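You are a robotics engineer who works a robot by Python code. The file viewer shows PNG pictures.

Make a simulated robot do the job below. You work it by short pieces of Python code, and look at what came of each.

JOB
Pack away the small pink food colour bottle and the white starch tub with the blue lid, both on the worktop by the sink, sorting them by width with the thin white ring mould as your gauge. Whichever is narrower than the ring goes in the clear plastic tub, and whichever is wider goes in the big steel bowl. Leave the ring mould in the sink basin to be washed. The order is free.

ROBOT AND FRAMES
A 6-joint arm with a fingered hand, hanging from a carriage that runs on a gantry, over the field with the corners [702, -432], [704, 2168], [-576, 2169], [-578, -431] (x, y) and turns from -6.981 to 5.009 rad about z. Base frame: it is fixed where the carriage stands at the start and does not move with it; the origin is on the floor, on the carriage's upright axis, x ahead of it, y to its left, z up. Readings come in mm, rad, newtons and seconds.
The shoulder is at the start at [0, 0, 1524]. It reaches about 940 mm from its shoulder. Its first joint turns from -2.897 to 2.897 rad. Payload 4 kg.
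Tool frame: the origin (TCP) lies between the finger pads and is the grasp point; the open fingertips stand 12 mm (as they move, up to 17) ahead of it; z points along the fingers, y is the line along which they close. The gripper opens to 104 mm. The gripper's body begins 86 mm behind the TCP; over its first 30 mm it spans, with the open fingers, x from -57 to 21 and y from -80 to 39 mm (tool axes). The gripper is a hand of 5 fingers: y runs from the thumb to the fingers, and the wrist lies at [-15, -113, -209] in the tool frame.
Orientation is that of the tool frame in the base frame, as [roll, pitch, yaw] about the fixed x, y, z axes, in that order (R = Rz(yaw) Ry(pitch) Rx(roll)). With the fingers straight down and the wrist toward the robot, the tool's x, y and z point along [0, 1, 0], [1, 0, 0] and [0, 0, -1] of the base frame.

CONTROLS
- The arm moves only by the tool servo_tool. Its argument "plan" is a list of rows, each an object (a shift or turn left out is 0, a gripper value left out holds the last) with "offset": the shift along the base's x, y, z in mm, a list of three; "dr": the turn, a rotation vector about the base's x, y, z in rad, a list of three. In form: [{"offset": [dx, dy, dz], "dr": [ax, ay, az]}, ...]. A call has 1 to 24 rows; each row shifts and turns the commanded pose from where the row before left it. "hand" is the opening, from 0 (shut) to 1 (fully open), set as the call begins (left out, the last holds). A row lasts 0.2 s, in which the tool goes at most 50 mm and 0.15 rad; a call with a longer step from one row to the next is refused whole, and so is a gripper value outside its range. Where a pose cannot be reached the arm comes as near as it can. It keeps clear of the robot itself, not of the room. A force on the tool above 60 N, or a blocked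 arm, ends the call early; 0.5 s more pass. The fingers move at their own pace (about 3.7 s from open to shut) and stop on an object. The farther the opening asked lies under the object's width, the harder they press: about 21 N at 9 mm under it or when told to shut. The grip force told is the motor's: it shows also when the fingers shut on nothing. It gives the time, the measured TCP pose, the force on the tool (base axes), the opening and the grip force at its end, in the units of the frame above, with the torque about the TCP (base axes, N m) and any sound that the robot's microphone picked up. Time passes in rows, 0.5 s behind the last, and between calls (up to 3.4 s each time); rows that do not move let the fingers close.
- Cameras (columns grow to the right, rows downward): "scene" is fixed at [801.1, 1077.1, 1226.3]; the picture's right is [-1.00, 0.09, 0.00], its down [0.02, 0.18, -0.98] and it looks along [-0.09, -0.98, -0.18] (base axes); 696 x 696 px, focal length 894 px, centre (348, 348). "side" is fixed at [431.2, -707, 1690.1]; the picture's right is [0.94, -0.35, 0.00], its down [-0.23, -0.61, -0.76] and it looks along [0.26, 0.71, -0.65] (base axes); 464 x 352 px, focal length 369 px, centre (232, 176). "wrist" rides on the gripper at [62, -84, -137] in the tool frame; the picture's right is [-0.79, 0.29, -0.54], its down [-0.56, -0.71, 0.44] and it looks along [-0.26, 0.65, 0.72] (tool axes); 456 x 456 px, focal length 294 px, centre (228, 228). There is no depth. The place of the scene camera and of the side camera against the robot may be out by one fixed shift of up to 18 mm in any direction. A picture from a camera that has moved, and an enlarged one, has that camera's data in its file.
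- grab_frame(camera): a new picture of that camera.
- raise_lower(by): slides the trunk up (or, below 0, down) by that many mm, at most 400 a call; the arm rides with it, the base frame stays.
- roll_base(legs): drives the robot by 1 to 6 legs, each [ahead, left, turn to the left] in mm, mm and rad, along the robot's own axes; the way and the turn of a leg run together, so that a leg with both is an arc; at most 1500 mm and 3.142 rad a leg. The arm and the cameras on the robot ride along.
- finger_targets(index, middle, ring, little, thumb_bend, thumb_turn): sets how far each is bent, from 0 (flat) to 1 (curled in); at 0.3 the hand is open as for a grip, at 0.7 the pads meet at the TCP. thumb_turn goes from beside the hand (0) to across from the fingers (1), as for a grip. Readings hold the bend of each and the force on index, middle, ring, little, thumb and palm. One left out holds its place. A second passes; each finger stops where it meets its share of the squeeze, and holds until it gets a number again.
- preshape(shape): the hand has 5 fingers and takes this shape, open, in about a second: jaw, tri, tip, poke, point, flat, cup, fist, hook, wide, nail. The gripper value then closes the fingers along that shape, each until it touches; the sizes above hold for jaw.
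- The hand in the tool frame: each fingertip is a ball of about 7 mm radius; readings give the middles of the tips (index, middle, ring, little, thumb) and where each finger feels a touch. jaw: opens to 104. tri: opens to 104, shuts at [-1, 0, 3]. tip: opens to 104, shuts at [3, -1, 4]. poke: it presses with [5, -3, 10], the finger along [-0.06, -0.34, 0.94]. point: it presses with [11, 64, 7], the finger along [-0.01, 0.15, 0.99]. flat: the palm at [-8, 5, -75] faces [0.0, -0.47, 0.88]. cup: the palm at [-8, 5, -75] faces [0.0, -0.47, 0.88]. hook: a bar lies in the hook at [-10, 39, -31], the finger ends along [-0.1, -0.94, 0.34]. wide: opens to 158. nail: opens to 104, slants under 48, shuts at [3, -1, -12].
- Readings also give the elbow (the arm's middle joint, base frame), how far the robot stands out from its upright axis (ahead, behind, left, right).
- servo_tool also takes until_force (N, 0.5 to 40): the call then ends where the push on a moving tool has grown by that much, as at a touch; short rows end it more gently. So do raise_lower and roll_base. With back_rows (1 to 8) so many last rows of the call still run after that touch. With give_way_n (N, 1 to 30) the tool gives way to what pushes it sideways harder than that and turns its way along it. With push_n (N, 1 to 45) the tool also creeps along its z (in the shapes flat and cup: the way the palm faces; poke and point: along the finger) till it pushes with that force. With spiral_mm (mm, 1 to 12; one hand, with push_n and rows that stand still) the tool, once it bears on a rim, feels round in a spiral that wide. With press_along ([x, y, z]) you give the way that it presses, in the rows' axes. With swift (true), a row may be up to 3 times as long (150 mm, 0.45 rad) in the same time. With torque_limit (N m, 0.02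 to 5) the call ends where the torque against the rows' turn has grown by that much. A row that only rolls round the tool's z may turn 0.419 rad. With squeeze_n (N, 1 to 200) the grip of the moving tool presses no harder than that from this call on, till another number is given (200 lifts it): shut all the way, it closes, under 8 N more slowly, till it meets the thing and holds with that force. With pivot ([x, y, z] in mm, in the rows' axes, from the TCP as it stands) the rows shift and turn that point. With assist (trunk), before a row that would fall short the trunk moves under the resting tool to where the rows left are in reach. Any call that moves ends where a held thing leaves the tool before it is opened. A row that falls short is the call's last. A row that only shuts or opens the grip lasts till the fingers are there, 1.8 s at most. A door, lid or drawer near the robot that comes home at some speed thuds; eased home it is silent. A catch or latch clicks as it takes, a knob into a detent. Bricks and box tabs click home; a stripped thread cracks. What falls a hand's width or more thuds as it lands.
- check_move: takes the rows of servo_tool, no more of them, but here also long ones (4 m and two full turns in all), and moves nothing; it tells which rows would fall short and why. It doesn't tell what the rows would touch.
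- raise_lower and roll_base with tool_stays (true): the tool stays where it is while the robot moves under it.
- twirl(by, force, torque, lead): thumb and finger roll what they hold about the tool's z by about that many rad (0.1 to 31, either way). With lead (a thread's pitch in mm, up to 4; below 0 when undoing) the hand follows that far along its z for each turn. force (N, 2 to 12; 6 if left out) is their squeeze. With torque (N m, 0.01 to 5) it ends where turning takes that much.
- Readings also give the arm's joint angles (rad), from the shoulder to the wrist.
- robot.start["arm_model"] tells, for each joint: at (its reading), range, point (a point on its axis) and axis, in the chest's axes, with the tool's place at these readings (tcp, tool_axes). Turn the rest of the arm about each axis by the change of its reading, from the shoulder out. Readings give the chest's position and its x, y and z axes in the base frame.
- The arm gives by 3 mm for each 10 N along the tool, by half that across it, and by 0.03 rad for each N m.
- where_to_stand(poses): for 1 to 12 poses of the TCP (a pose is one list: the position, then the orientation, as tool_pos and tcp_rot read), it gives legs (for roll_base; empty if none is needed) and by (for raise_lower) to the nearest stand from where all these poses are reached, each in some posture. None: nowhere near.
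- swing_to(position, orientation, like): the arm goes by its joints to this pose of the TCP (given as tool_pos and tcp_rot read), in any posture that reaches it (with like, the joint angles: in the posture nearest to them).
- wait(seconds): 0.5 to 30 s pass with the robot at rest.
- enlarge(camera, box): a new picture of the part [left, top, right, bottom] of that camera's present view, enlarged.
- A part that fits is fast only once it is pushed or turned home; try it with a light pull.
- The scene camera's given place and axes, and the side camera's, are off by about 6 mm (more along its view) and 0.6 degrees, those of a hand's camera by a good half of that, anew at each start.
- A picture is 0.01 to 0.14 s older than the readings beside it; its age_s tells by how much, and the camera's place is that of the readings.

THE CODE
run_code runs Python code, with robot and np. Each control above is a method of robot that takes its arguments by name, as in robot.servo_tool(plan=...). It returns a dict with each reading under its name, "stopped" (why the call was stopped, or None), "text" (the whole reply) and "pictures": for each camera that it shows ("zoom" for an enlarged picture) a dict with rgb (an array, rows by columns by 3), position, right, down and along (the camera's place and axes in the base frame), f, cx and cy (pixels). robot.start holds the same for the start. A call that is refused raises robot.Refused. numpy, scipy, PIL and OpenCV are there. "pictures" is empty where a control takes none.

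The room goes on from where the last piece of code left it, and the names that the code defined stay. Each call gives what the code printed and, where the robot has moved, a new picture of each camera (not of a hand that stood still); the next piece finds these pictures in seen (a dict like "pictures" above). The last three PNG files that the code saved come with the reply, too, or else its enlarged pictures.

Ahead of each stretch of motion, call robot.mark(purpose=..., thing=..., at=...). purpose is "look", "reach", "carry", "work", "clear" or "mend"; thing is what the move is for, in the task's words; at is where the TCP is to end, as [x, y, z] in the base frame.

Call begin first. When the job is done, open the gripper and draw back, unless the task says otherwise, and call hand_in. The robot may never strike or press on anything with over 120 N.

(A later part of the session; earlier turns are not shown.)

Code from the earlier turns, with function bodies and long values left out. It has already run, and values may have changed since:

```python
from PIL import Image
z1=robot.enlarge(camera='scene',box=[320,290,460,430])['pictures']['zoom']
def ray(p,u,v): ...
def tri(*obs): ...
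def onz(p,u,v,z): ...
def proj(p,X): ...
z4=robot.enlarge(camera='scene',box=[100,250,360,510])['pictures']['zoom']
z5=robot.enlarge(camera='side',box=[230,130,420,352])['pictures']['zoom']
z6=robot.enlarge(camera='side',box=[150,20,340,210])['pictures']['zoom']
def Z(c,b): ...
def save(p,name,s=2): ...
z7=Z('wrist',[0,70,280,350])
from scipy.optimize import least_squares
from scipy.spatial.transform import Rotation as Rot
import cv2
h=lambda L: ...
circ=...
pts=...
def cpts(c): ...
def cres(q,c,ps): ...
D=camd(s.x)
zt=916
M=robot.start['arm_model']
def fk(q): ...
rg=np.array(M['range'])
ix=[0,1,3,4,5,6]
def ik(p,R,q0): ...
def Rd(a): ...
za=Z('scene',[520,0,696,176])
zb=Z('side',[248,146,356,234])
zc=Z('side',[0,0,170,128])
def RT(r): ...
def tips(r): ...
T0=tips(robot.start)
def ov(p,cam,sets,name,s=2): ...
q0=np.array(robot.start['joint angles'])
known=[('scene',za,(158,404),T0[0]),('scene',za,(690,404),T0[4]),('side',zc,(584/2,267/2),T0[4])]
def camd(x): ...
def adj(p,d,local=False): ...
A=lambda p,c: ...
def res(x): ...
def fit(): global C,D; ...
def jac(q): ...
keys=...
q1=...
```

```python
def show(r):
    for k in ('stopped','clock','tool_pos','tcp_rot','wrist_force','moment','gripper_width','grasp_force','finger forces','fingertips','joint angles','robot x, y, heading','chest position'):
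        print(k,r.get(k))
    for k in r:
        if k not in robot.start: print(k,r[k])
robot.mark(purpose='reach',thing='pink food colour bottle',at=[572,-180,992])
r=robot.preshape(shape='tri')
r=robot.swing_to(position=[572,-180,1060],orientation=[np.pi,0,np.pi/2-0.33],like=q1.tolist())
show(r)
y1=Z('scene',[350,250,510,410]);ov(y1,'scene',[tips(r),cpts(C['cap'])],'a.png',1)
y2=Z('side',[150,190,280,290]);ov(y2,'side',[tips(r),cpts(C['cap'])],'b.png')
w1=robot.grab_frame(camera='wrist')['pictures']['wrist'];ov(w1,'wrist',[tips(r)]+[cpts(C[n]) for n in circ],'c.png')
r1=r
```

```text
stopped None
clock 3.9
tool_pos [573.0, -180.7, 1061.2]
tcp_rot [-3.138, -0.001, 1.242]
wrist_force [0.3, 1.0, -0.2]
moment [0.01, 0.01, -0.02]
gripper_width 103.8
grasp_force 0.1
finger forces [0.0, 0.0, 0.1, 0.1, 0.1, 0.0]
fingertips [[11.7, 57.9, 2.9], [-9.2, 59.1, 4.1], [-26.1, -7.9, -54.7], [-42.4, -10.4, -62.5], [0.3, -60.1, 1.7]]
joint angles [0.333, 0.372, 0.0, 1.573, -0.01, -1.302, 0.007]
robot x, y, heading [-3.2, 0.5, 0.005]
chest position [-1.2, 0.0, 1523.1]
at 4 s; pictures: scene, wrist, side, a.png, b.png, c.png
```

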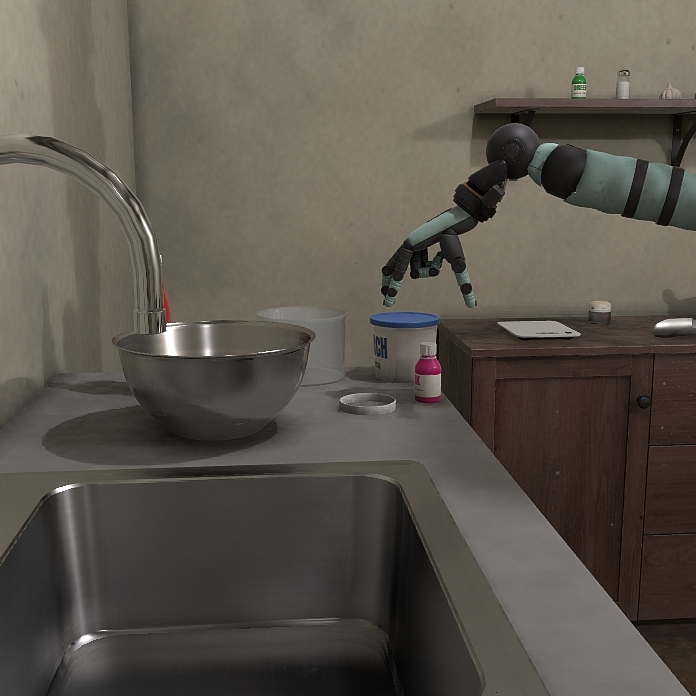

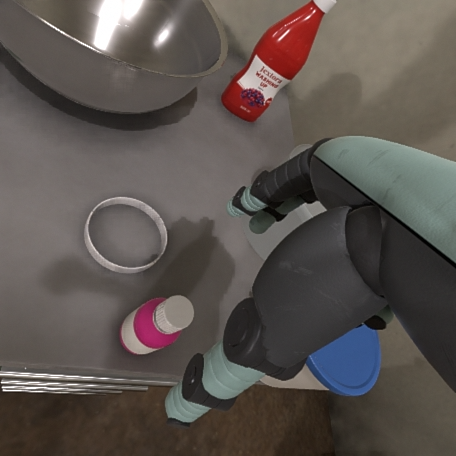

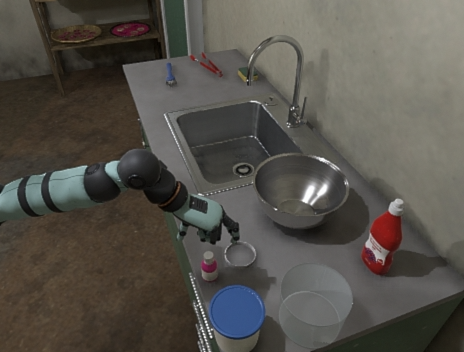

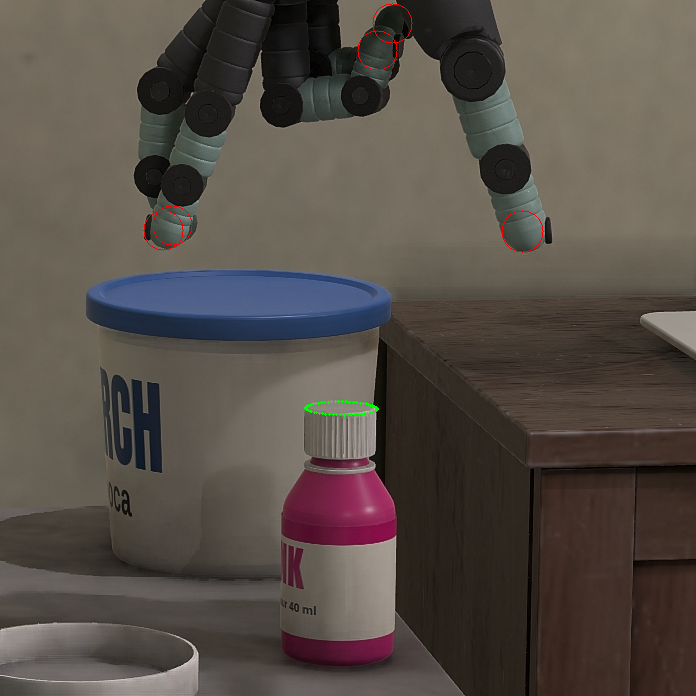

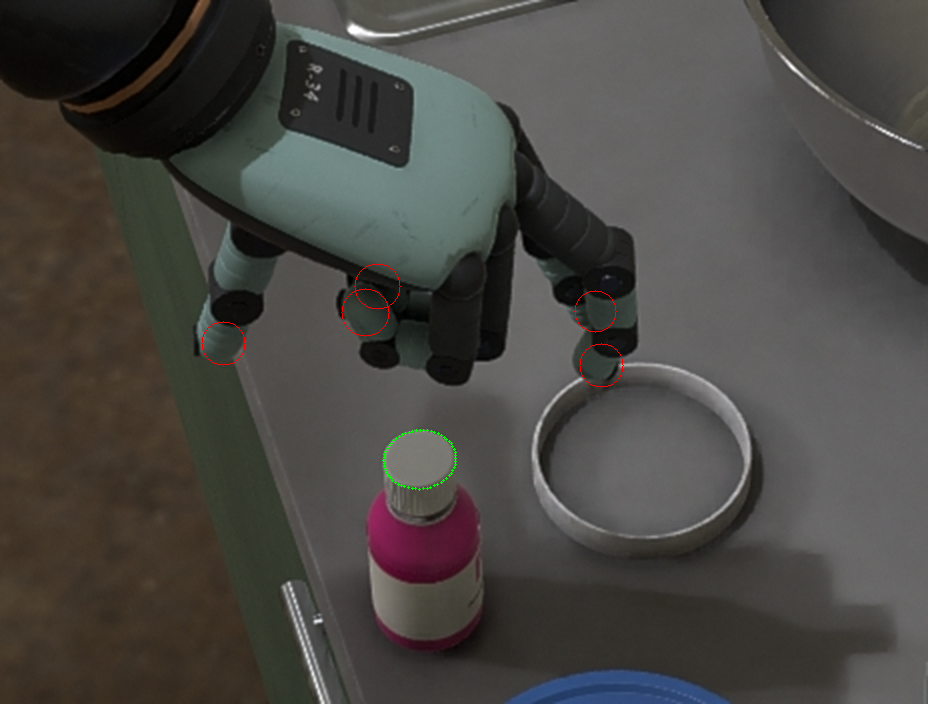

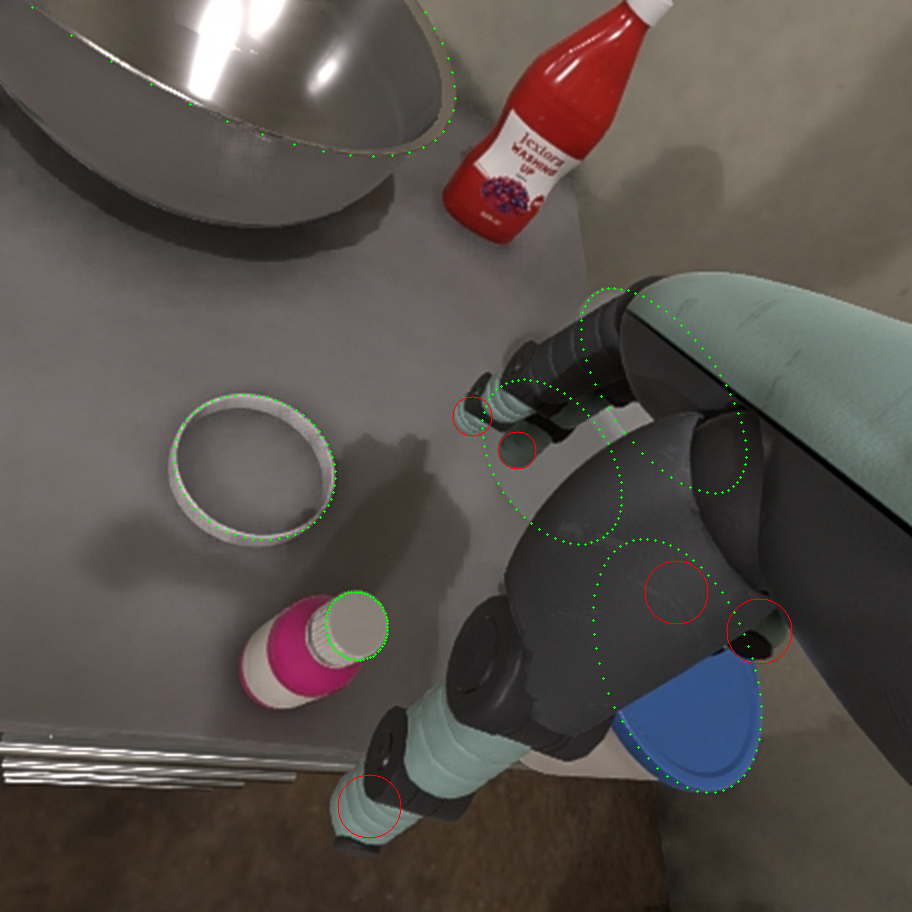

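```python
from scipy.interpolate import CubicSpline
from scipy.spatial.transform import Slerp
def rows_from(ps,Rs):
    return [{'offset':(np.array(ps[i+1])-ps[i]).tolist(),'dr':Rot.from_matrix(Rs[i+1]@Rs[i].T).as_rotvec().tolist()} for i in range(len(ps)-1)]
def ease(n):
    t=np.linspace(0,1,n+1);return 0.6*(3*t**2-2*t**3)+0.4*t
def line(r,p,R,n):
    R0,p0=RT(r);t=ease(n);S=Slerp([0,1.0000001],Rot.from_matrix([R0,R]))
    return rows_from([p0+(np.array(p)-p0)*s for s in t],S(t).as_matrix())
still=lambda n:[{'offset':[0,0,0]}]*n
r=robot.servo_tool(plan=line(r,[572.6,-179.3,995],Rd(-0.33),7),hand=0.42,squeeze_n=12)
show(r)
if not r['stopped']:
    r=robot.servo_tool(plan=still(2),hand=0.0,squeeze_n=12)
    show(r)
y1=Z('scene',[350,260,510,420]);ov(y1,'scene',[tips(r),cpts(C['cap'])],'a.png',1)
```

```text
stopped None
clock 5.7
tool_pos [571.7, -178.7, 993.6]
tcp_rot [3.139, -0.003, 1.242]
wrist_force [0.0, 0.3, -0.6]
moment [0.01, -0.02, 0.02]
gripper_width 45.7
grasp_force 0.8
finger forces [0.1, 0.1, 0.1, 0.0, 0.0, 0.0]
fingertips [[7.8, 29.7, 4.3], [-10.7, 29.4, 4.1], [-25.6, -7.7, -55.2], [-42.4, -10.4, -62.5], [0.1, -30.3, 3.5]]
joint angles [0.33, 0.335, 0.0, 1.419, -0.005, -1.105, 0.005]
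robot x, y, heading [-3.2, 0.5, 0.005]
chest position [-1.2, -0.1, 1523.1]
joints allow a turn about the tool's z of [1.222, -1.222]
stopped None
clock 8.0
tool_pos [571.5, -178.7, 993.3]
tcp_rot [3.137, -0.003, 1.242]
wrist_force [0.4, 0.2, 0.5]
moment [0.01, 0.01, -0.04]
gripper_width 16.6
grasp_force 9.5
finger forces [3.4, 5.2, 0.0, 0.0, 8.0, 0.0]
fingertips [[7.0, 13.7, 2.8], [-10.8, 13.9, 4.0], [-26.0, -8.2, -62.6], [-41.1, -10.8, -65.5], [0.2, -17.2, 2.8]]
joint angles [0.33, 0.333, 0.0, 1.419, -0.005, -1.103, 0.003]
robot x, y, heading [-3.2, 0.5, 0.005]
chest position [-1.2, -0.1, 1523.1]
mean force [0.03, 0.02, -0.03]
touch [[4.3, 9.8, 2.6], [-7.2, 9.3, 3.6], None, None, [-1.7, -12.1, 2.8]]
joints allow a turn about the tool's z of [1.222, -1.222]
at 8 s; pictures: scene, wrist, side, a.png
```

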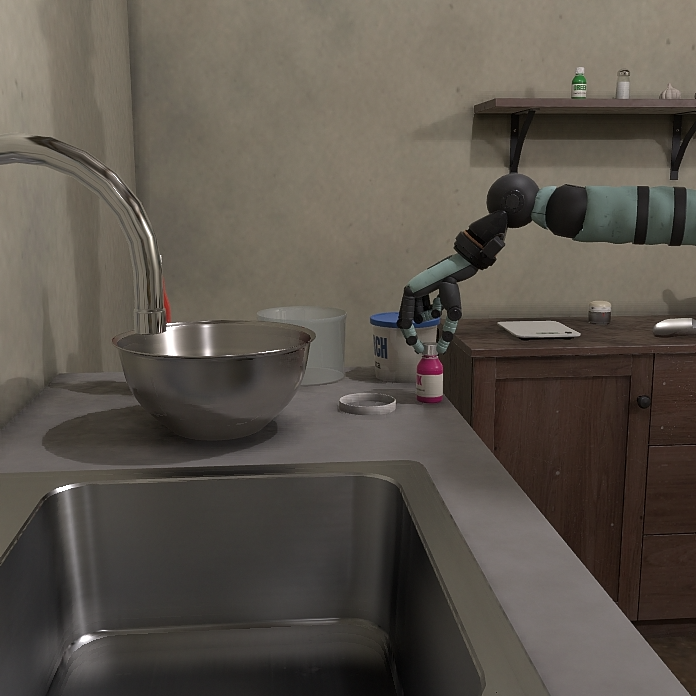

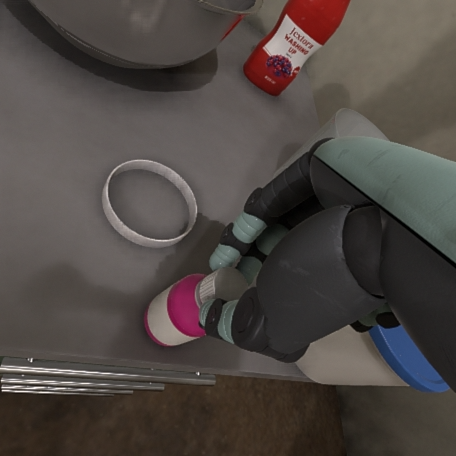

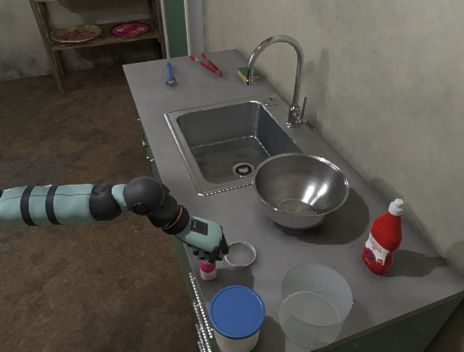

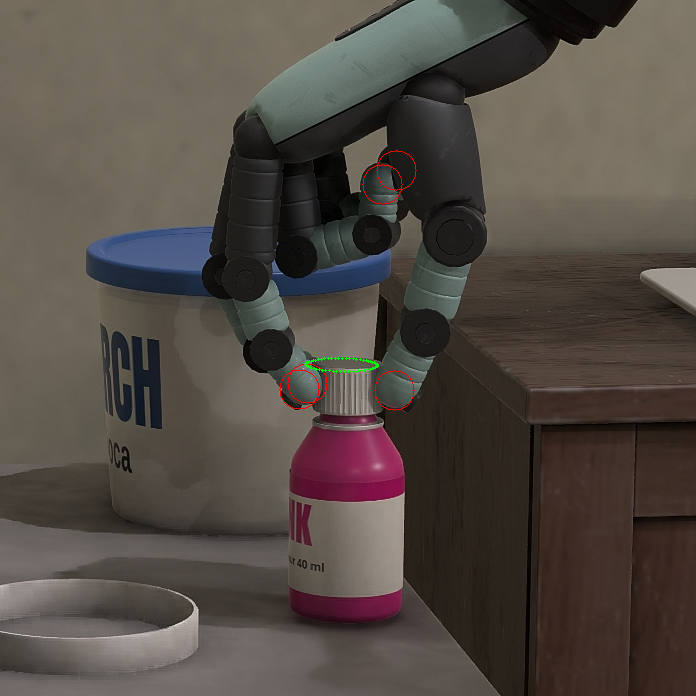

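```python
def bez(P,t):
    P=[np.array(p,float) for p in P]
    while len(P)>1: P=[a+(b-a)*t for a,b in zip(P[:-1],P[1:])]
    return P[0]
def resample(ps,n):
    ps=np.array(ps);s=np.r_[0,np.cumsum(np.linalg.norm(np.diff(ps,axis=0),axis=1))];t=ease(n)*s[-1]
    return np.c_[[np.interp(t,s,ps[:,k]) for k in range(3)]].T
def az(p,r):
    d=np.array(p)-r['chest position'];return np.arctan2(d[1],d[0])-15/np.hypot(d[0],d[1])
def curve(r,Ps,n,tilt=0):
    ps=[]
    for P in Ps: ps+= [bez(P,t) for t in np.linspace(0,1,60)]
    ps=resample(ps,n);R0,_=RT(r);t=ease(n)
    e=Rot.from_matrix(R0@Rd(az(ps[0],r)).T).as_rotvec()
    Rs=[Rot.from_rotvec(e*(1-s)).as_matrix()@Rd(az(p,r))@Rot.from_rotvec([-tilt*np.sin(np.pi*s),0,0]).as_matrix() for p,s in zip(ps,t)]
    return rows_from(ps,Rs),ps,Rs
robot.mark(purpose='carry',thing='pink food colour bottle',at=[747,-360,995])
p0=np.array(r['tool_pos'])
rows,ps,Rs=curve(r,[[p0,p0+[0,0,70],[620,-194,1110],[672,-210,1128]]],7)
print(robot.check_move(plan=rows)['text'])
r=robot.servo_tool(plan=rows);show(r)
if not r['stopped'] and r['gripper_width']>12:
    B=np.array([235,150]);turn=np.arctan2(-360-B[1],747-B[0])-np.arctan2(r['tool_pos'][1],r['tool_pos'][0]+1.2)
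    d=B-[-1.2,0];a=-turn/2;v=np.array([[np.cos(a),-np.sin(a)],[np.sin(a),np.cos(a)]])@d/np.sinc(turn/2/np.pi)
    print(v,turn)
    r=robot.roll_base(legs=[[float(v[0]),float(v[1]),float(turn)]]);show(r)
y1=Z('scene',[220,190,440,410]);ov(y1,'scene',[tips(r),cpts(C['tubtop'])],'a.png',1)
w1=robot.grab_frame(camera='wrist')['pictures']['wrist'];ov(w1,'wrist',[tips(r)]+[cpts(C[n]) for n in ('tubtop','tubbot','lid')],'c.png')
```

```text
every row is in reach
fingertips at the last pose, as now bent (base frame): [[687.0, -208.0, 1125.0], [682.0, -224.0, 1125.0], [657.0, -232.0, 1191.0], [649.0, -246.0, 1195.0], [656.0, -205.0, 1126.0]]
stopped None
clock 10.0
tool_pos [671.5, -210.3, 1129.3]
tcp_rot [-3.14, 0.002, 1.244]
wrist_force [0.3, -0.5, -0.6]
moment [0.01, -0.06, -0.03]
gripper_width 16.3
grasp_force 11.9
finger forces [5.5, 6.9, 0.0, 0.1, 11.3, 0.1]
fingertips [[7.0, 13.7, 2.8], [-10.8, 13.9, 4.0], [-27.0, -3.9, -66.0], [-42.8, -7.0, -71.3], [0.9, -16.4, 1.9]]
joint angles [0.319, 0.709, 0.0, 1.21, 0.03, -1.274, -0.023]
robot x, y, heading [-3.2, 0.5, 0.005]
chest position [-1.2, -0.1, 1523.1]
touch [[4.5, 9.9, 2.5], [-6.6, 10.2, 4.0], None, None, [-0.4, -11.6, 3.1]]
joints allow a turn about the tool's z of [0.0, 0.0]
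[195.605 203.844] -0.4804463179413815
stopped None
clock 20.1
tool_pos [736.9, -343.4, 1129.1]
tcp_rot [-3.14, 0.006, 0.769]
wrist_force [-0.3, 0.6, -0.7]
moment [0.0, 0.0, 0.03]
gripper_width 16.3
grasp_force 12.1
finger forces [4.8, 8.4, 0.0, 0.0, 12.0, 0.0]
fingertips [[6.2, 12.9, 3.1], [-10.1, 13.0, 3.9], [-27.0, -3.9, -66.0], [-42.8, -7.0, -71.3], [-0.4, -17.4, 2.9]]
joint angles [0.319, 0.709, 0.0, 1.211, 0.03, -1.274, -0.023]
robot x, y, heading [233.8, 149.0, -0.477]
chest position [235.4, 151.7, 1524.5]
touch [[4.5, 9.2, 2.6], [-7.0, 8.7, 4.2], None, None, [-0.5, -12.3, 3.0]]
at 20 s; pictures: scene, wrist, side, a.png, c.png
```

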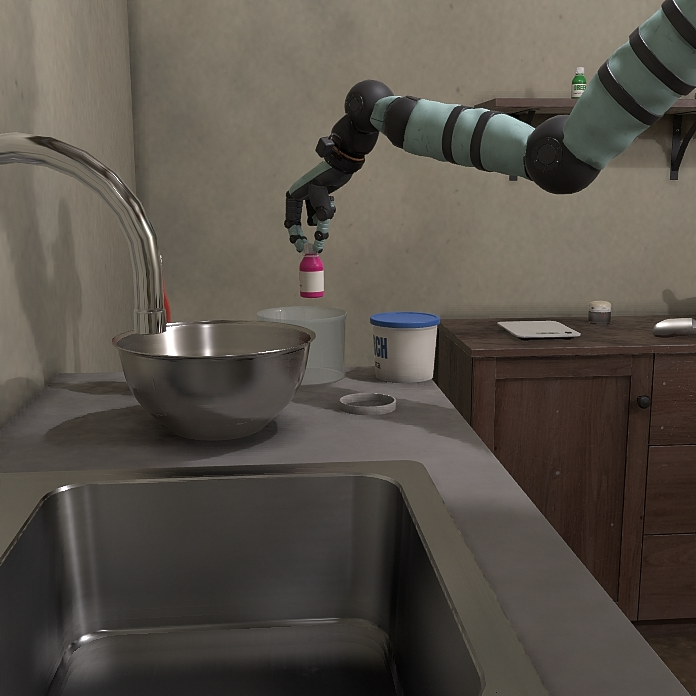

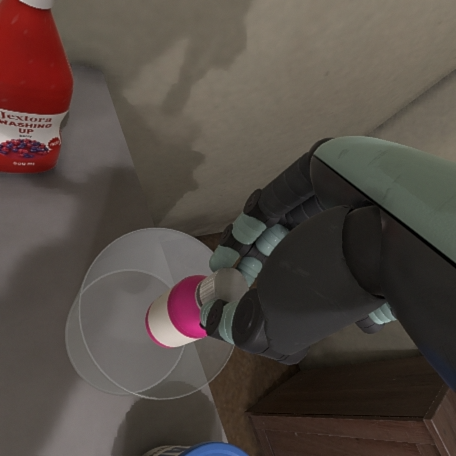

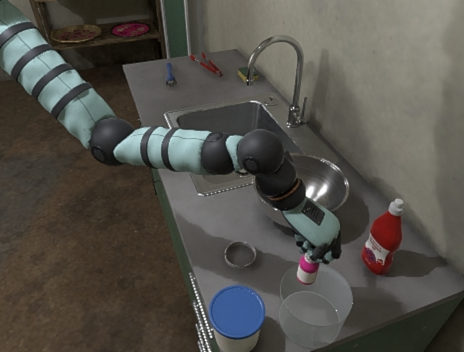

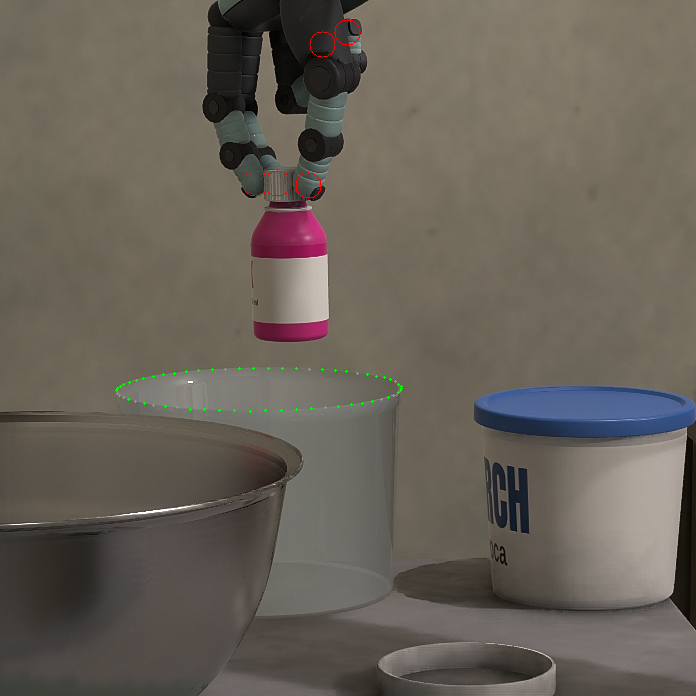

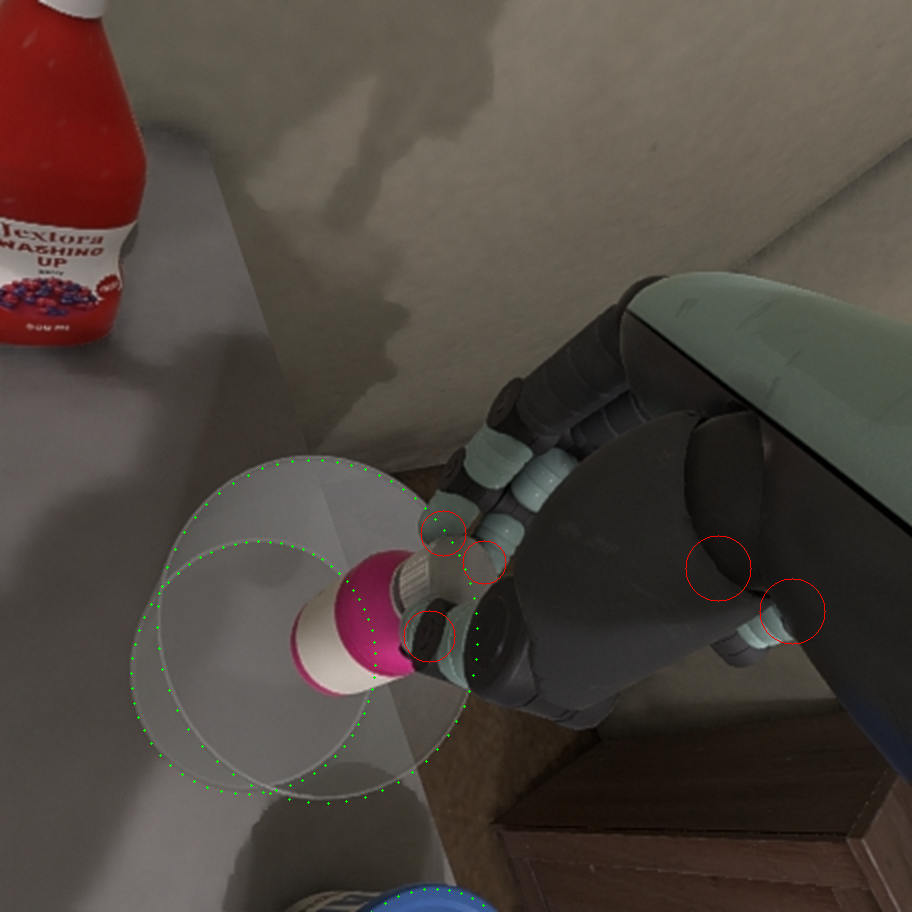

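```python
tg=[748,-355,1004]
rows=line(r,tg,Rd(az(tg,r)),7)
ck=robot.check_move(plan=rows+[{'offset':[0,0,-14]}])['text'];print(ck)
if 'every row' in ck:
    r=robot.servo_tool(plan=rows);show(r)
    if not r['stopped']:
        r=robot.servo_tool(plan=[{'offset':[0,0,-2]}]*8,until_force=2);show(r)
y1=Z('scene',[230,260,370,400]);save(y1,'a.png',1)
```

```text
every row is in reach
fingertips at the last pose, as now bent (base frame): [[762.0, -359.0, 987.0], [750.0, -371.0, 986.0], [726.0, -370.0, 1056.0], [712.0, -379.0, 1061.0], [736.0, -342.0, 987.0]]
stopped None
clock 22.1
tool_pos [746.8, -355.6, 1005.0]
tcp_rot [3.14, -0.001, 0.769]
wrist_force [0.3, 1.1, 0.4]
moment [-0.02, 0.0, 0.02]
gripper_width 16.3
grasp_force 11.8
finger forces [4.7, 7.8, 0.0, 0.0, 11.5, 0.1]
fingertips [[6.2, 12.9, 3.1], [-10.1, 13.0, 3.9], [-27.0, -3.9, -66.0], [-42.8, -7.0, -71.3], [-0.4, -17.4, 2.9]]
joint angles [0.326, 0.759, 0.0, 0.731, -0.002, -0.843, 0.003]
robot x, y, heading [233.7, 148.9, -0.477]
chest position [235.2, 151.6, 1524.5]
touch [[3.4, 9.2, 2.8], [-8.1, 9.1, 4.0], None, None, [0.4, -11.7, 3.3]]
joints allow a turn about the tool's z of [0.524, -0.349]
stopped stopped in row 5: the force on the tool changed by as much as was asked; the commanded pose now lies on the row's line, as far along as the tool got
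clock 23.8
tool_pos [747.5, -353.6, 997.1]
tcp_rot [3.14, -0.001, 0.769]
wrist_force [0.7, 0.0, 0.5]
moment [-0.01, -0.01, 0.01]
gripper_width 16.3
grasp_force 11.8
finger forces [4.7, 7.6, 0.1, 0.0, 11.7, 0.1]
fingertips [[6.2, 12.9, 3.1], [-10.1, 13.0, 3.9], [-27.0, -3.9, -66.0], [-42.8, -7.0, -71.3], [-0.4, -17.4, 2.9]]
joint angles [0.325, 0.771, 0.0, 0.686, 0.0, -0.81, 0.003]
robot x, y, heading [233.7, 148.9, -0.477]
chest position [235.3, 151.5, 1524.5]
touch [[4.0, 9.3, 3.3], [-8.0, 8.6, 4.2], None, None, [0.1, -11.9, 3.6]]
joints allow a turn about the tool's z of [0.524, -0.349]
stopped in row 5 the force on the tool changed by as much as was asked; the commanded pose now lies on the row's line, as far along as the tool got
at 24 s; pictures: scene, wrist, side, a.png
```

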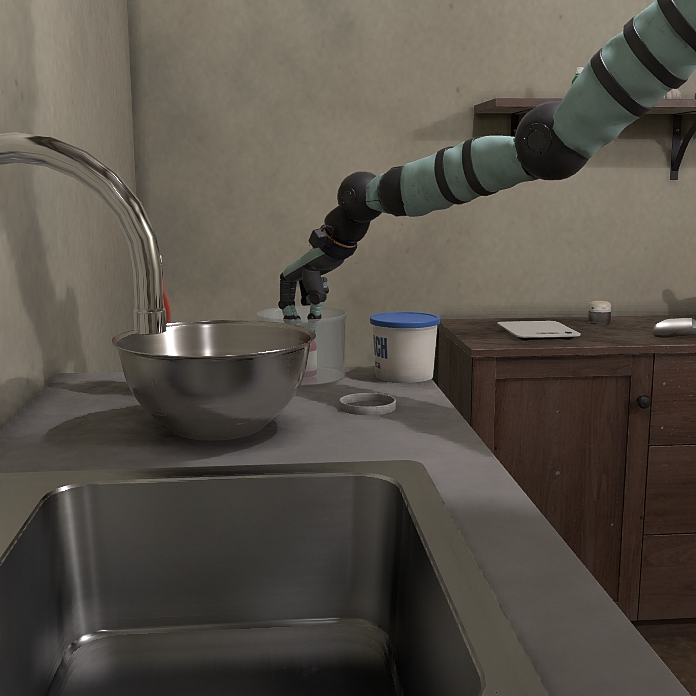

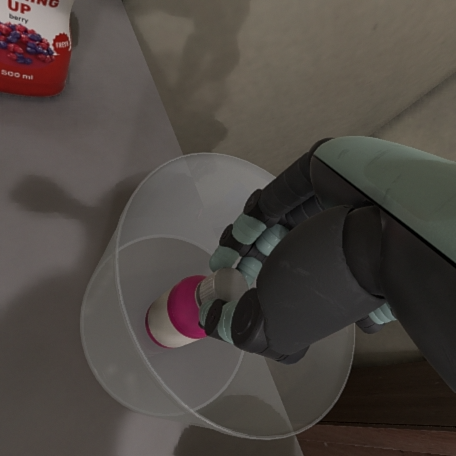

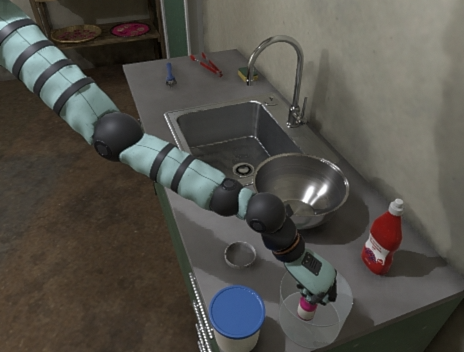

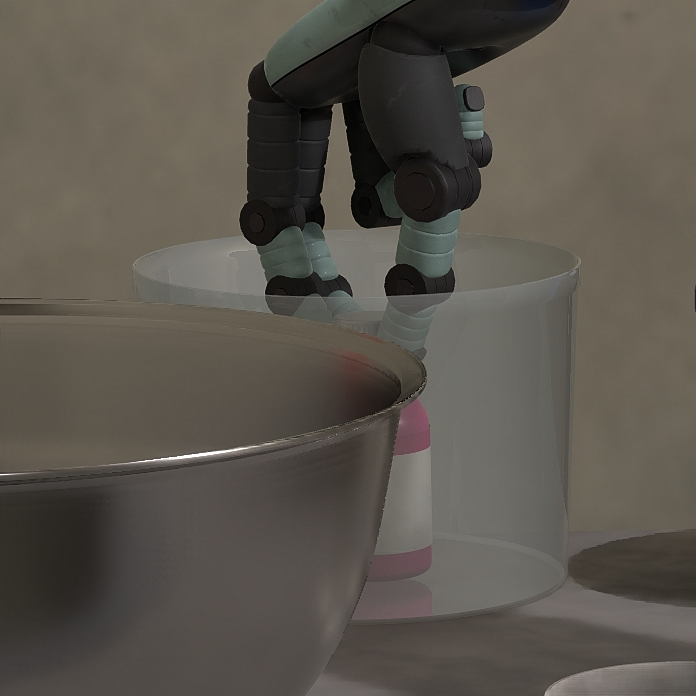

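```python
robot.mark(purpose='clear',thing='pink food colour bottle',at=[748,-355,1060])
r=robot.servo_tool(plan=still(2),hand=0.45);show(r)
if r['gripper_width']>38:
    robot.mark(purpose='reach',thing='white starch tub with the blue lid',at=[588,-336,993])
    p0=np.array(r['tool_pos'])
    rows,ps,Rs=curve(r,[[p0,p0+[0,0,95],[700,-350,1095],[600,-337,1080],[587.6,-335.8,1055]]],9)
    ck=robot.check_move(plan=rows)['text'];print(ck,ps.round())
    if 'every row' in ck:
        r=robot.servo_tool(plan=rows,hand=0.75);show(r)
        r=robot.preshape(shape='wide');show(r)
y1=Z('scene',[290,200,490,400]);ov(y1,'scene',[tips(r),cpts(C['lid'])],'a.png',1)
y2=Z('side',[170,210,360,352]);ov(y2,'side',[tips(r),cpts(C['lid'])],'b.png')
w1=robot.grab_frame(camera='wrist')['pictures']['wrist'];ov(w1,'wrist',[tips(r)]+[cpts(C[n]) for n in ('tubtop','tubbot','lid')],'c.png')
```

```text
stopped None
clock 25.5
tool_pos [747.5, -353.6, 996.9]
tcp_rot [3.14, -0.001, 0.769]
wrist_force [0.7, -0.2, -0.2]
moment [0.0, 0.01, -0.01]
gripper_width 47.0
grasp_force 0.0
finger forces [0.0, 0.0, 0.0, 0.0, 0.1, 0.0]
fingertips [[8.1, 29.7, 3.9], [-9.8, 31.1, 4.0], [-25.7, -7.3, -55.9], [-41.7, -10.6, -61.9], [0.5, -31.9, 3.9]]
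joint angles [0.325, 0.771, 0.0, 0.686, 0.0, -0.808, 0.003]
robot x, y, heading [233.7, 148.9, -0.477]
chest position [235.3, 151.5, 1524.5]
mean force [0.12, 0.04, 0.32]
joints allow a turn about the tool's z of [0.524, -0.349]
every row is in reach
fingertips at the last pose, as now bent (base frame): [[612.0, -357.0, 1051.0], [597.0, -368.0, 1051.0], [563.0, -346.0, 1110.0], [548.0, -352.0, 1117.0], [570.0, -310.0, 1052.0]] [[ 748. -354.  997.]
 [ 747. -354. 1011.]
 [ 744. -353. 1034.]
 [ 732. -352. 1059.]
 [ 708. -350. 1077.]
 [ 676. -346. 1082.]
 [ 645. -343. 1080.]
 [ 618. -339. 1074.]
 [ 598. -337. 1065.]
 [ 588. -336. 1055.]]
stopped None
clock 27.8
tool_pos [589.5, -337.4, 1055.1]
tcp_rot [3.136, -0.005, 0.602]
wrist_force [0.1, 0.2, 0.6]
moment [-0.02, 0.02, -0.02]
gripper_width 77.3
grasp_force 0.1
finger forces [0.0, 0.0, 0.1, 0.1, 0.0, 0.0]
fingertips [[10.1, 45.4, 2.9], [-9.9, 46.5, 3.6], [-25.7, -7.3, -55.9], [-41.7, -10.6, -61.9], [-0.6, -46.3, 3.2]]
joint angles [0.499, 0.374, 0.0, 1.55, -0.021, -1.274, 0.019]
robot x, y, heading [233.7, 148.9, -0.477]
chest position [235.4, 151.5, 1524.5]
joints allow a turn about the tool's z of [0.0, 0.0]
stopped None
clock 28.7
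tool_pos [589.7, -337.3, 1055.2]
tcp_rot [3.138, -0.003, 0.602]
wrist_force [-0.3, -0.8, 0.3]
moment [0.0, 0.02, -0.01]
gripper_width 146.5
grasp_force 0.0
finger forces [0.0, 0.0, 0.1, 0.0, 0.0, 0.0]
fingertips [[13.7, 83.8, -16.2], [-10.0, 83.0, -14.9], [-32.7, 78.2, -14.0], [-57.7, 70.5, -31.3], [1.1, -83.9, -13.4]]
joint angles [0.499, 0.375, 0.0, 1.548, -0.021, -1.276, 0.019]
robot x, y, heading [233.7, 148.9, -0.477]
chest position [235.3, 151.5, 1524.5]
at 29 s; pictures: scene, wrist, side, a.png, b.png, c.png
```

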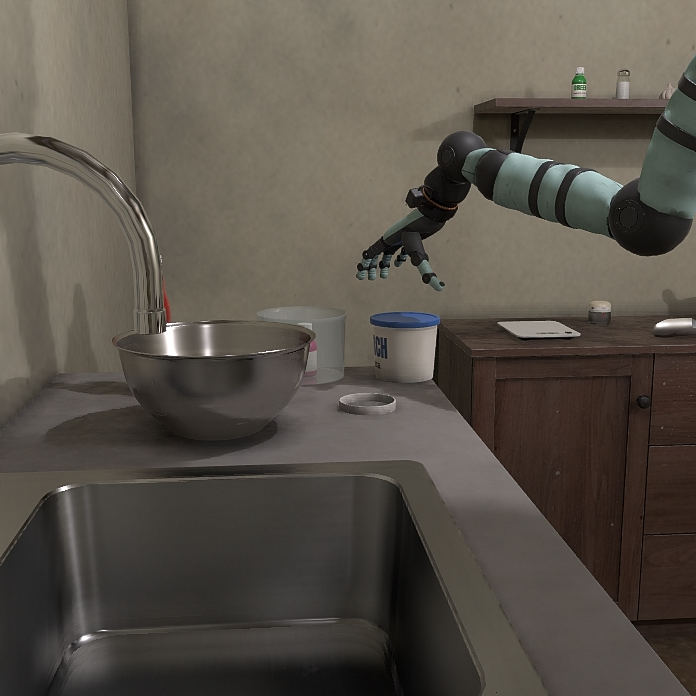

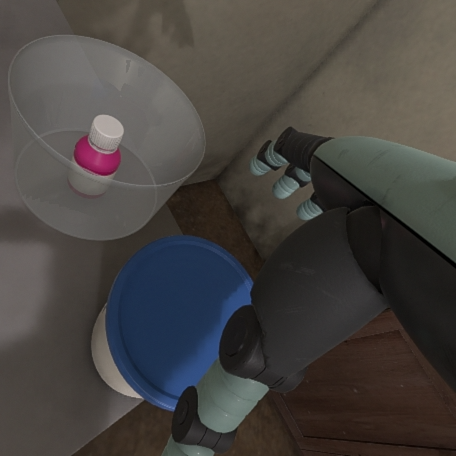

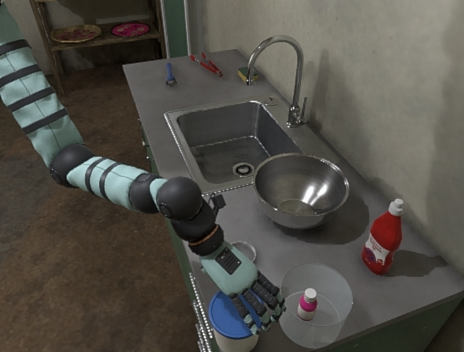

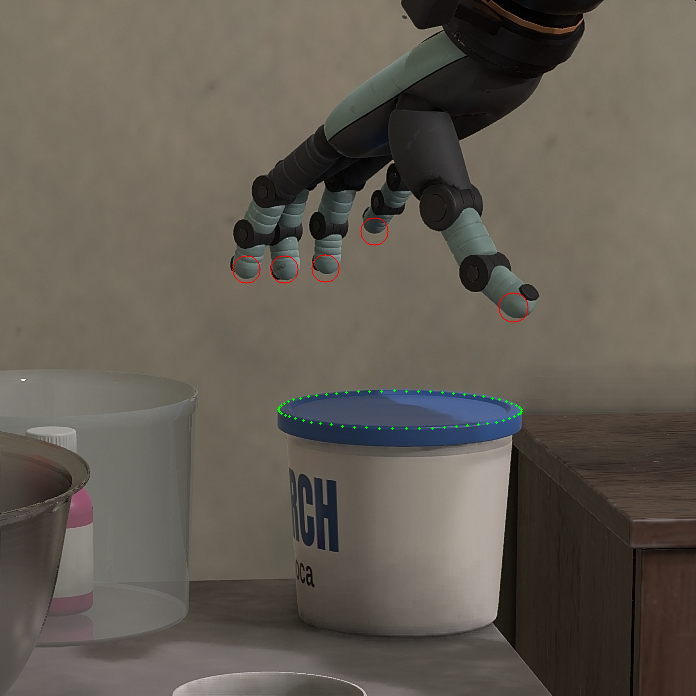

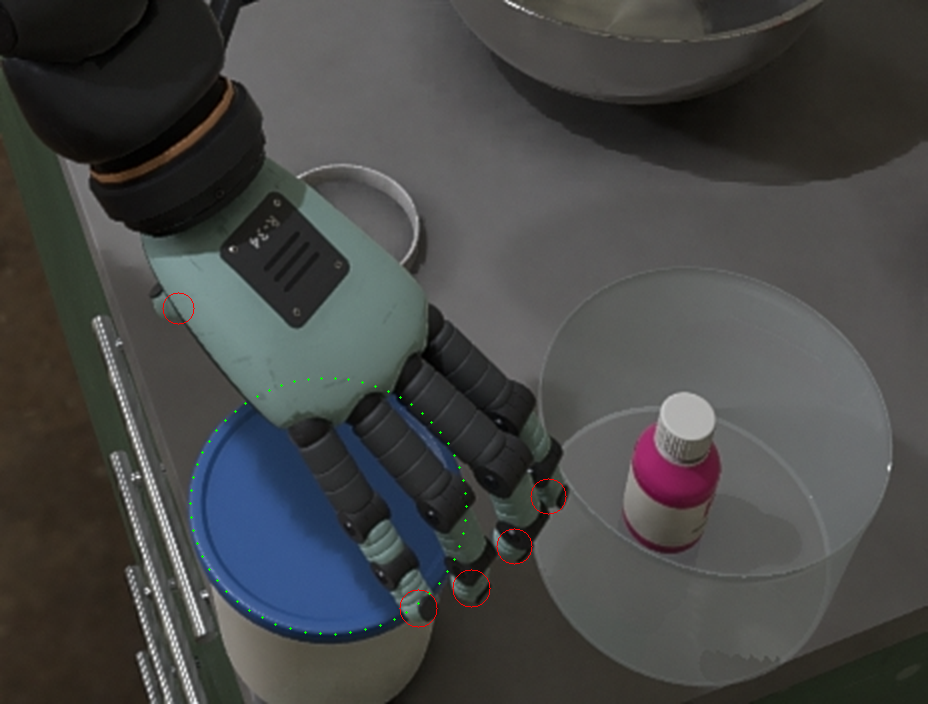

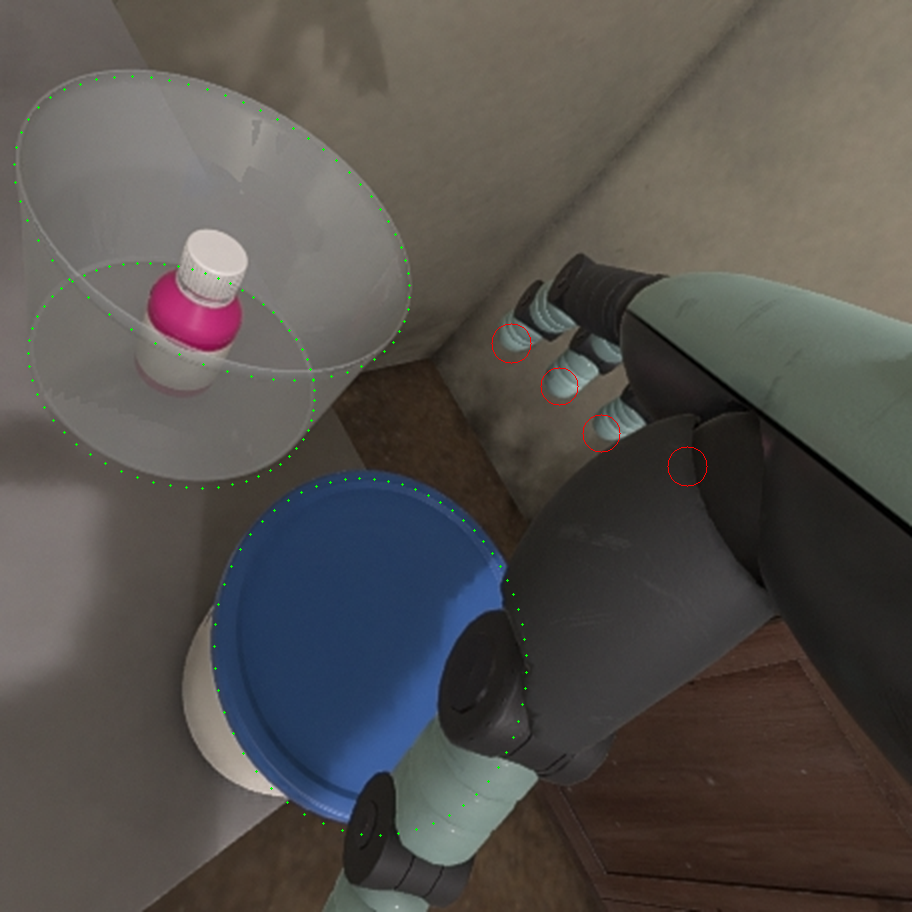

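```python
g=robot.grab_frame(camera='wrist');print(g.keys());print(r['bend'])
w1=g['pictures']['wrist'];q=A(w1,'wrist')
def bluemask(p):
    im=p['rgb'].astype(float);return ((im[...,2]-im[...,0])>14)&(im[...,2]>1.35*im[...,0])
m=bluemask(w1).astype(np.uint8);cs,_=cv2.findContours(m,cv2.RETR_EXTERNAL,cv2.CHAIN_APPROX_NONE);c=max(cs,key=len)[:,0,:]+.5
c=c[(c[:,0]<168)|(c[:,1]<278)]
def sil(x,zz=None):
    z=1012.3 if len(x)<3 else x[2]
    U=np.r_[proj(q,cpts([x[0],x[1],z-0.5,56.7])),proj(q,cpts([x[0],x[1],z-9,56.7]))].astype(np.float32);H=cv2.convexHull(U)
    return np.array([cv2.pointPolygonTest(H,(float(a),float(b)),True)-.5 for a,b in c[::3]])
for x0 in([583,-339.],[583,-339.,1012]):
    s=least_squares(sil,x0,diff_step=1e-3,loss='soft_l1');print(s.x,np.std(s.fun))
y1=Z('scene',[345,215,465,335]);save(y1,'a.png',1)
```

```text
dict_keys(['stopped', 'text', 'taken', 'pictures'])
[0.12, 0.16, 0.17, 0.08, 0.0, 0.96]
[ 584.967 -341.716] 0.8068144931628483
[ 584.294 -340.775 1015.35 ] 0.44286034377149264
at 29 s; pictures: a.png
```

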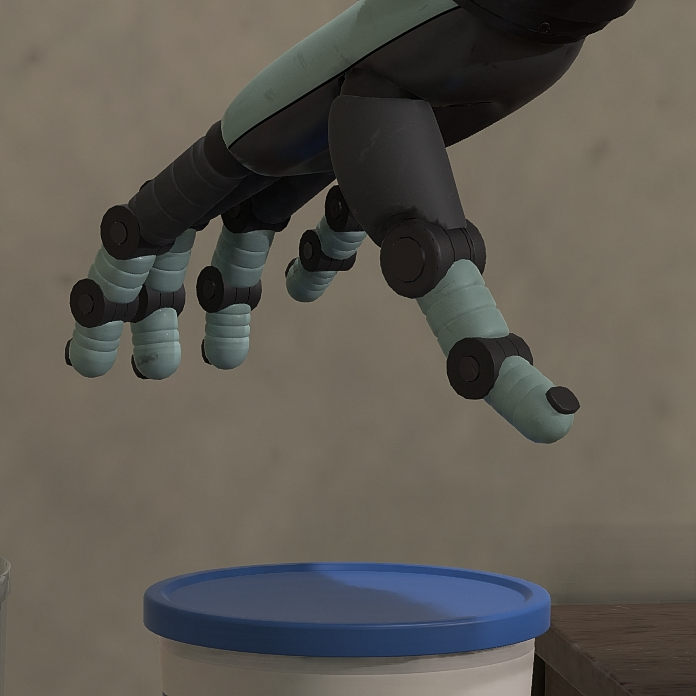

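```python
p0=np.array(r['tool_pos']);tg=np.array([583.6,-322.2,985.5])
robot.mark(purpose='reach',thing='white starch tub with the blue lid',at=tg.tolist())
rows,ps,Rs=curve(r,[[p0,tg+[0,0,50],tg+[0,0,35],tg]],6)
r=robot.servo_tool(plan=rows,hand=1.0,squeeze_n=20);show(r)
print('clear',np.linalg.norm(tips(r)[:,:2]-[584.5,-341],axis=1)-63.7,tips(r)[:,2])
y1=Z('scene',[345,265,465,385]);save(y1,'a.png',1)
y2=Z('side',[180,250,310,352]);save(y2,'b.png')
```

```text
stopped None
clock 30.3
tool_pos [581.8, -321.1, 984.5]
tcp_rot [-3.136, 0.003, 0.61]
wrist_force [-0.6, -0.2, 0.1]
moment [0.02, -0.01, 0.01]
gripper_width 156.0
grasp_force 0.0
finger forces [0.0, 0.0, 0.1, 0.0, 0.0, 0.1]
fingertips [[14.4, 84.8, -18.2], [-10.2, 85.3, -16.3], [-33.2, 86.5, -19.6], [-58.6, 76.5, -37.2], [-0.4, -85.9, -15.2]]
joint angles [0.489, 0.302, 0.0, 1.443, 0.002, -1.105, -0.003]
robot x, y, heading [233.7, 148.9, -0.477]
chest position [235.3, 151.6, 1524.5]
joints allow a turn about the tool's z of [1.396, -1.222]
clear [ 7.389  3.839  9.105 13.072 40.347] [1002.182 1000.353 1003.715 1021.447 1000.181]
at 30 s; pictures: scene, wrist, side, a.png, b.png
```

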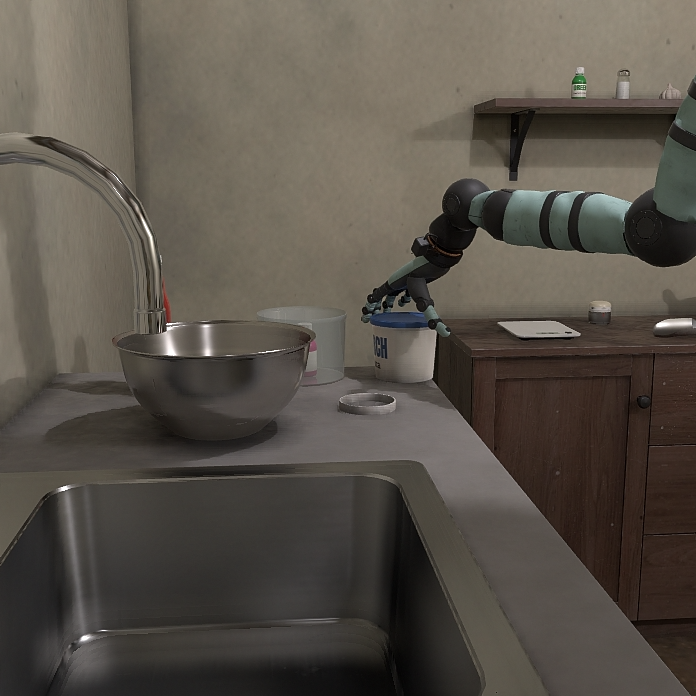

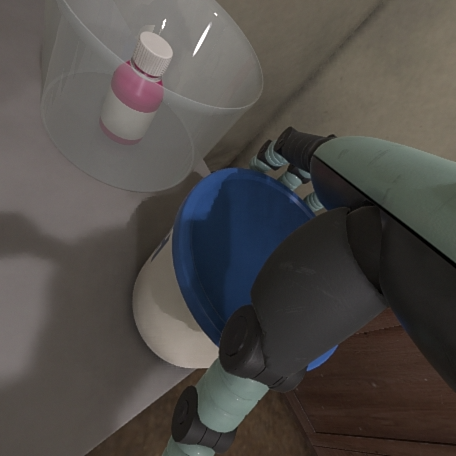

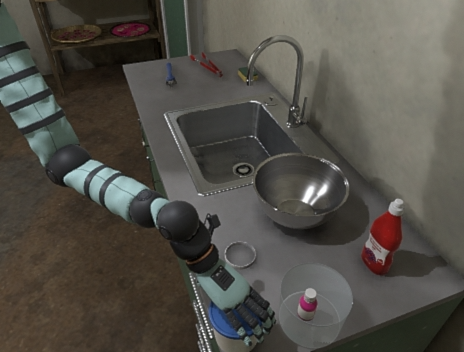

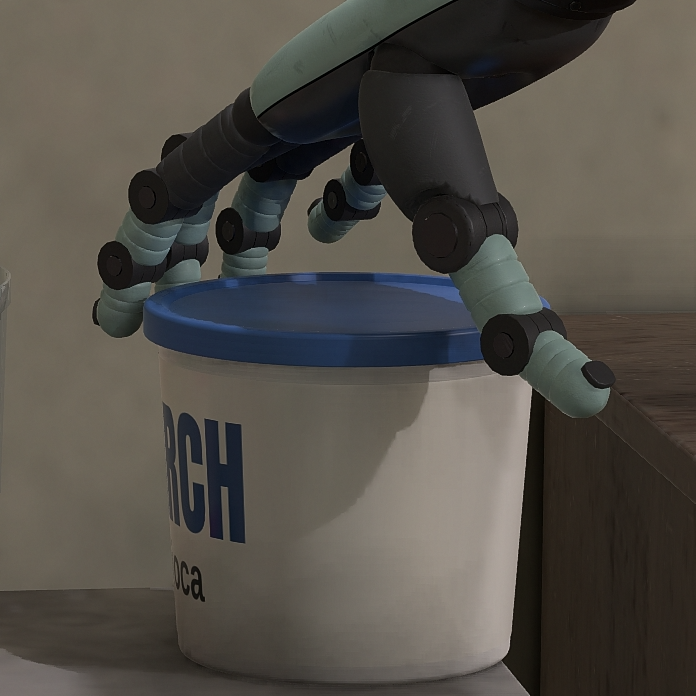

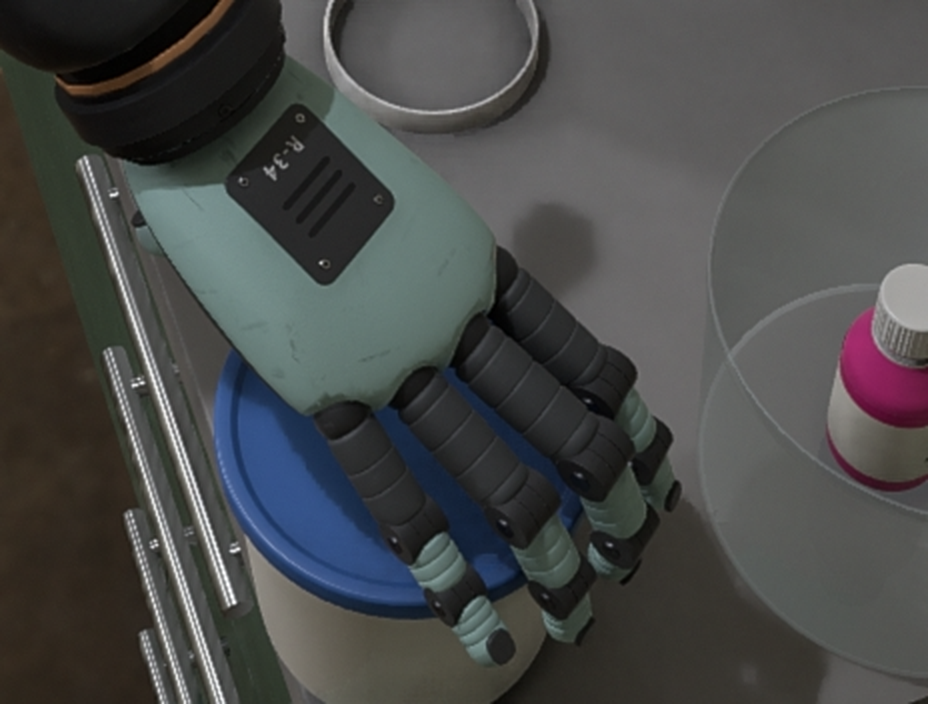

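```python
r=robot.servo_tool(plan=still(2),hand=0.0,squeeze_n=20);show(r);print(r['bend'])
y1=Z('scene',[345,265,465,385]);save(y1,'a.png',1)
y2=Z('side',[180,250,310,352]);save(y2,'b.png')
```

```text
stopped None
clock 32.8
tool_pos [582.4, -322.7, 986.7]
tcp_rot [-3.136, 0.003, 0.61]
wrist_force [1.0, 0.9, 3.1]
moment [0.11, 0.06, 0.01]
gripper_width 122.6
grasp_force 19.8
finger forces [2.4, 13.2, 0.0, 0.0, 14.2, 0.1]
fingertips [[12.1, 64.5, -3.7], [-9.6, 61.1, 2.0], [-32.2, 69.3, -7.5], [-54.2, 57.9, -20.6], [-0.7, -60.1, 0.2]]
joint angles [0.487, 0.305, 0.0, 1.443, 0.003, -1.11, -0.003]
robot x, y, heading [233.7, 148.9, -0.477]
chest position [235.4, 151.4, 1524.5]
mean force [0.23, -0.1, 0.95]
touch [[9.8, 58.2, -23.2], [-9.3, 62.0, -24.3], None, None, [1.2, -51.5, -23.1]]
joints allow a turn about the tool's z of [1.396, -1.222]
[0.29, 0.29, 0.23, 0.27, 0.14, 0.98]
at 33 s; pictures: scene, wrist, side, a.png, b.png
```

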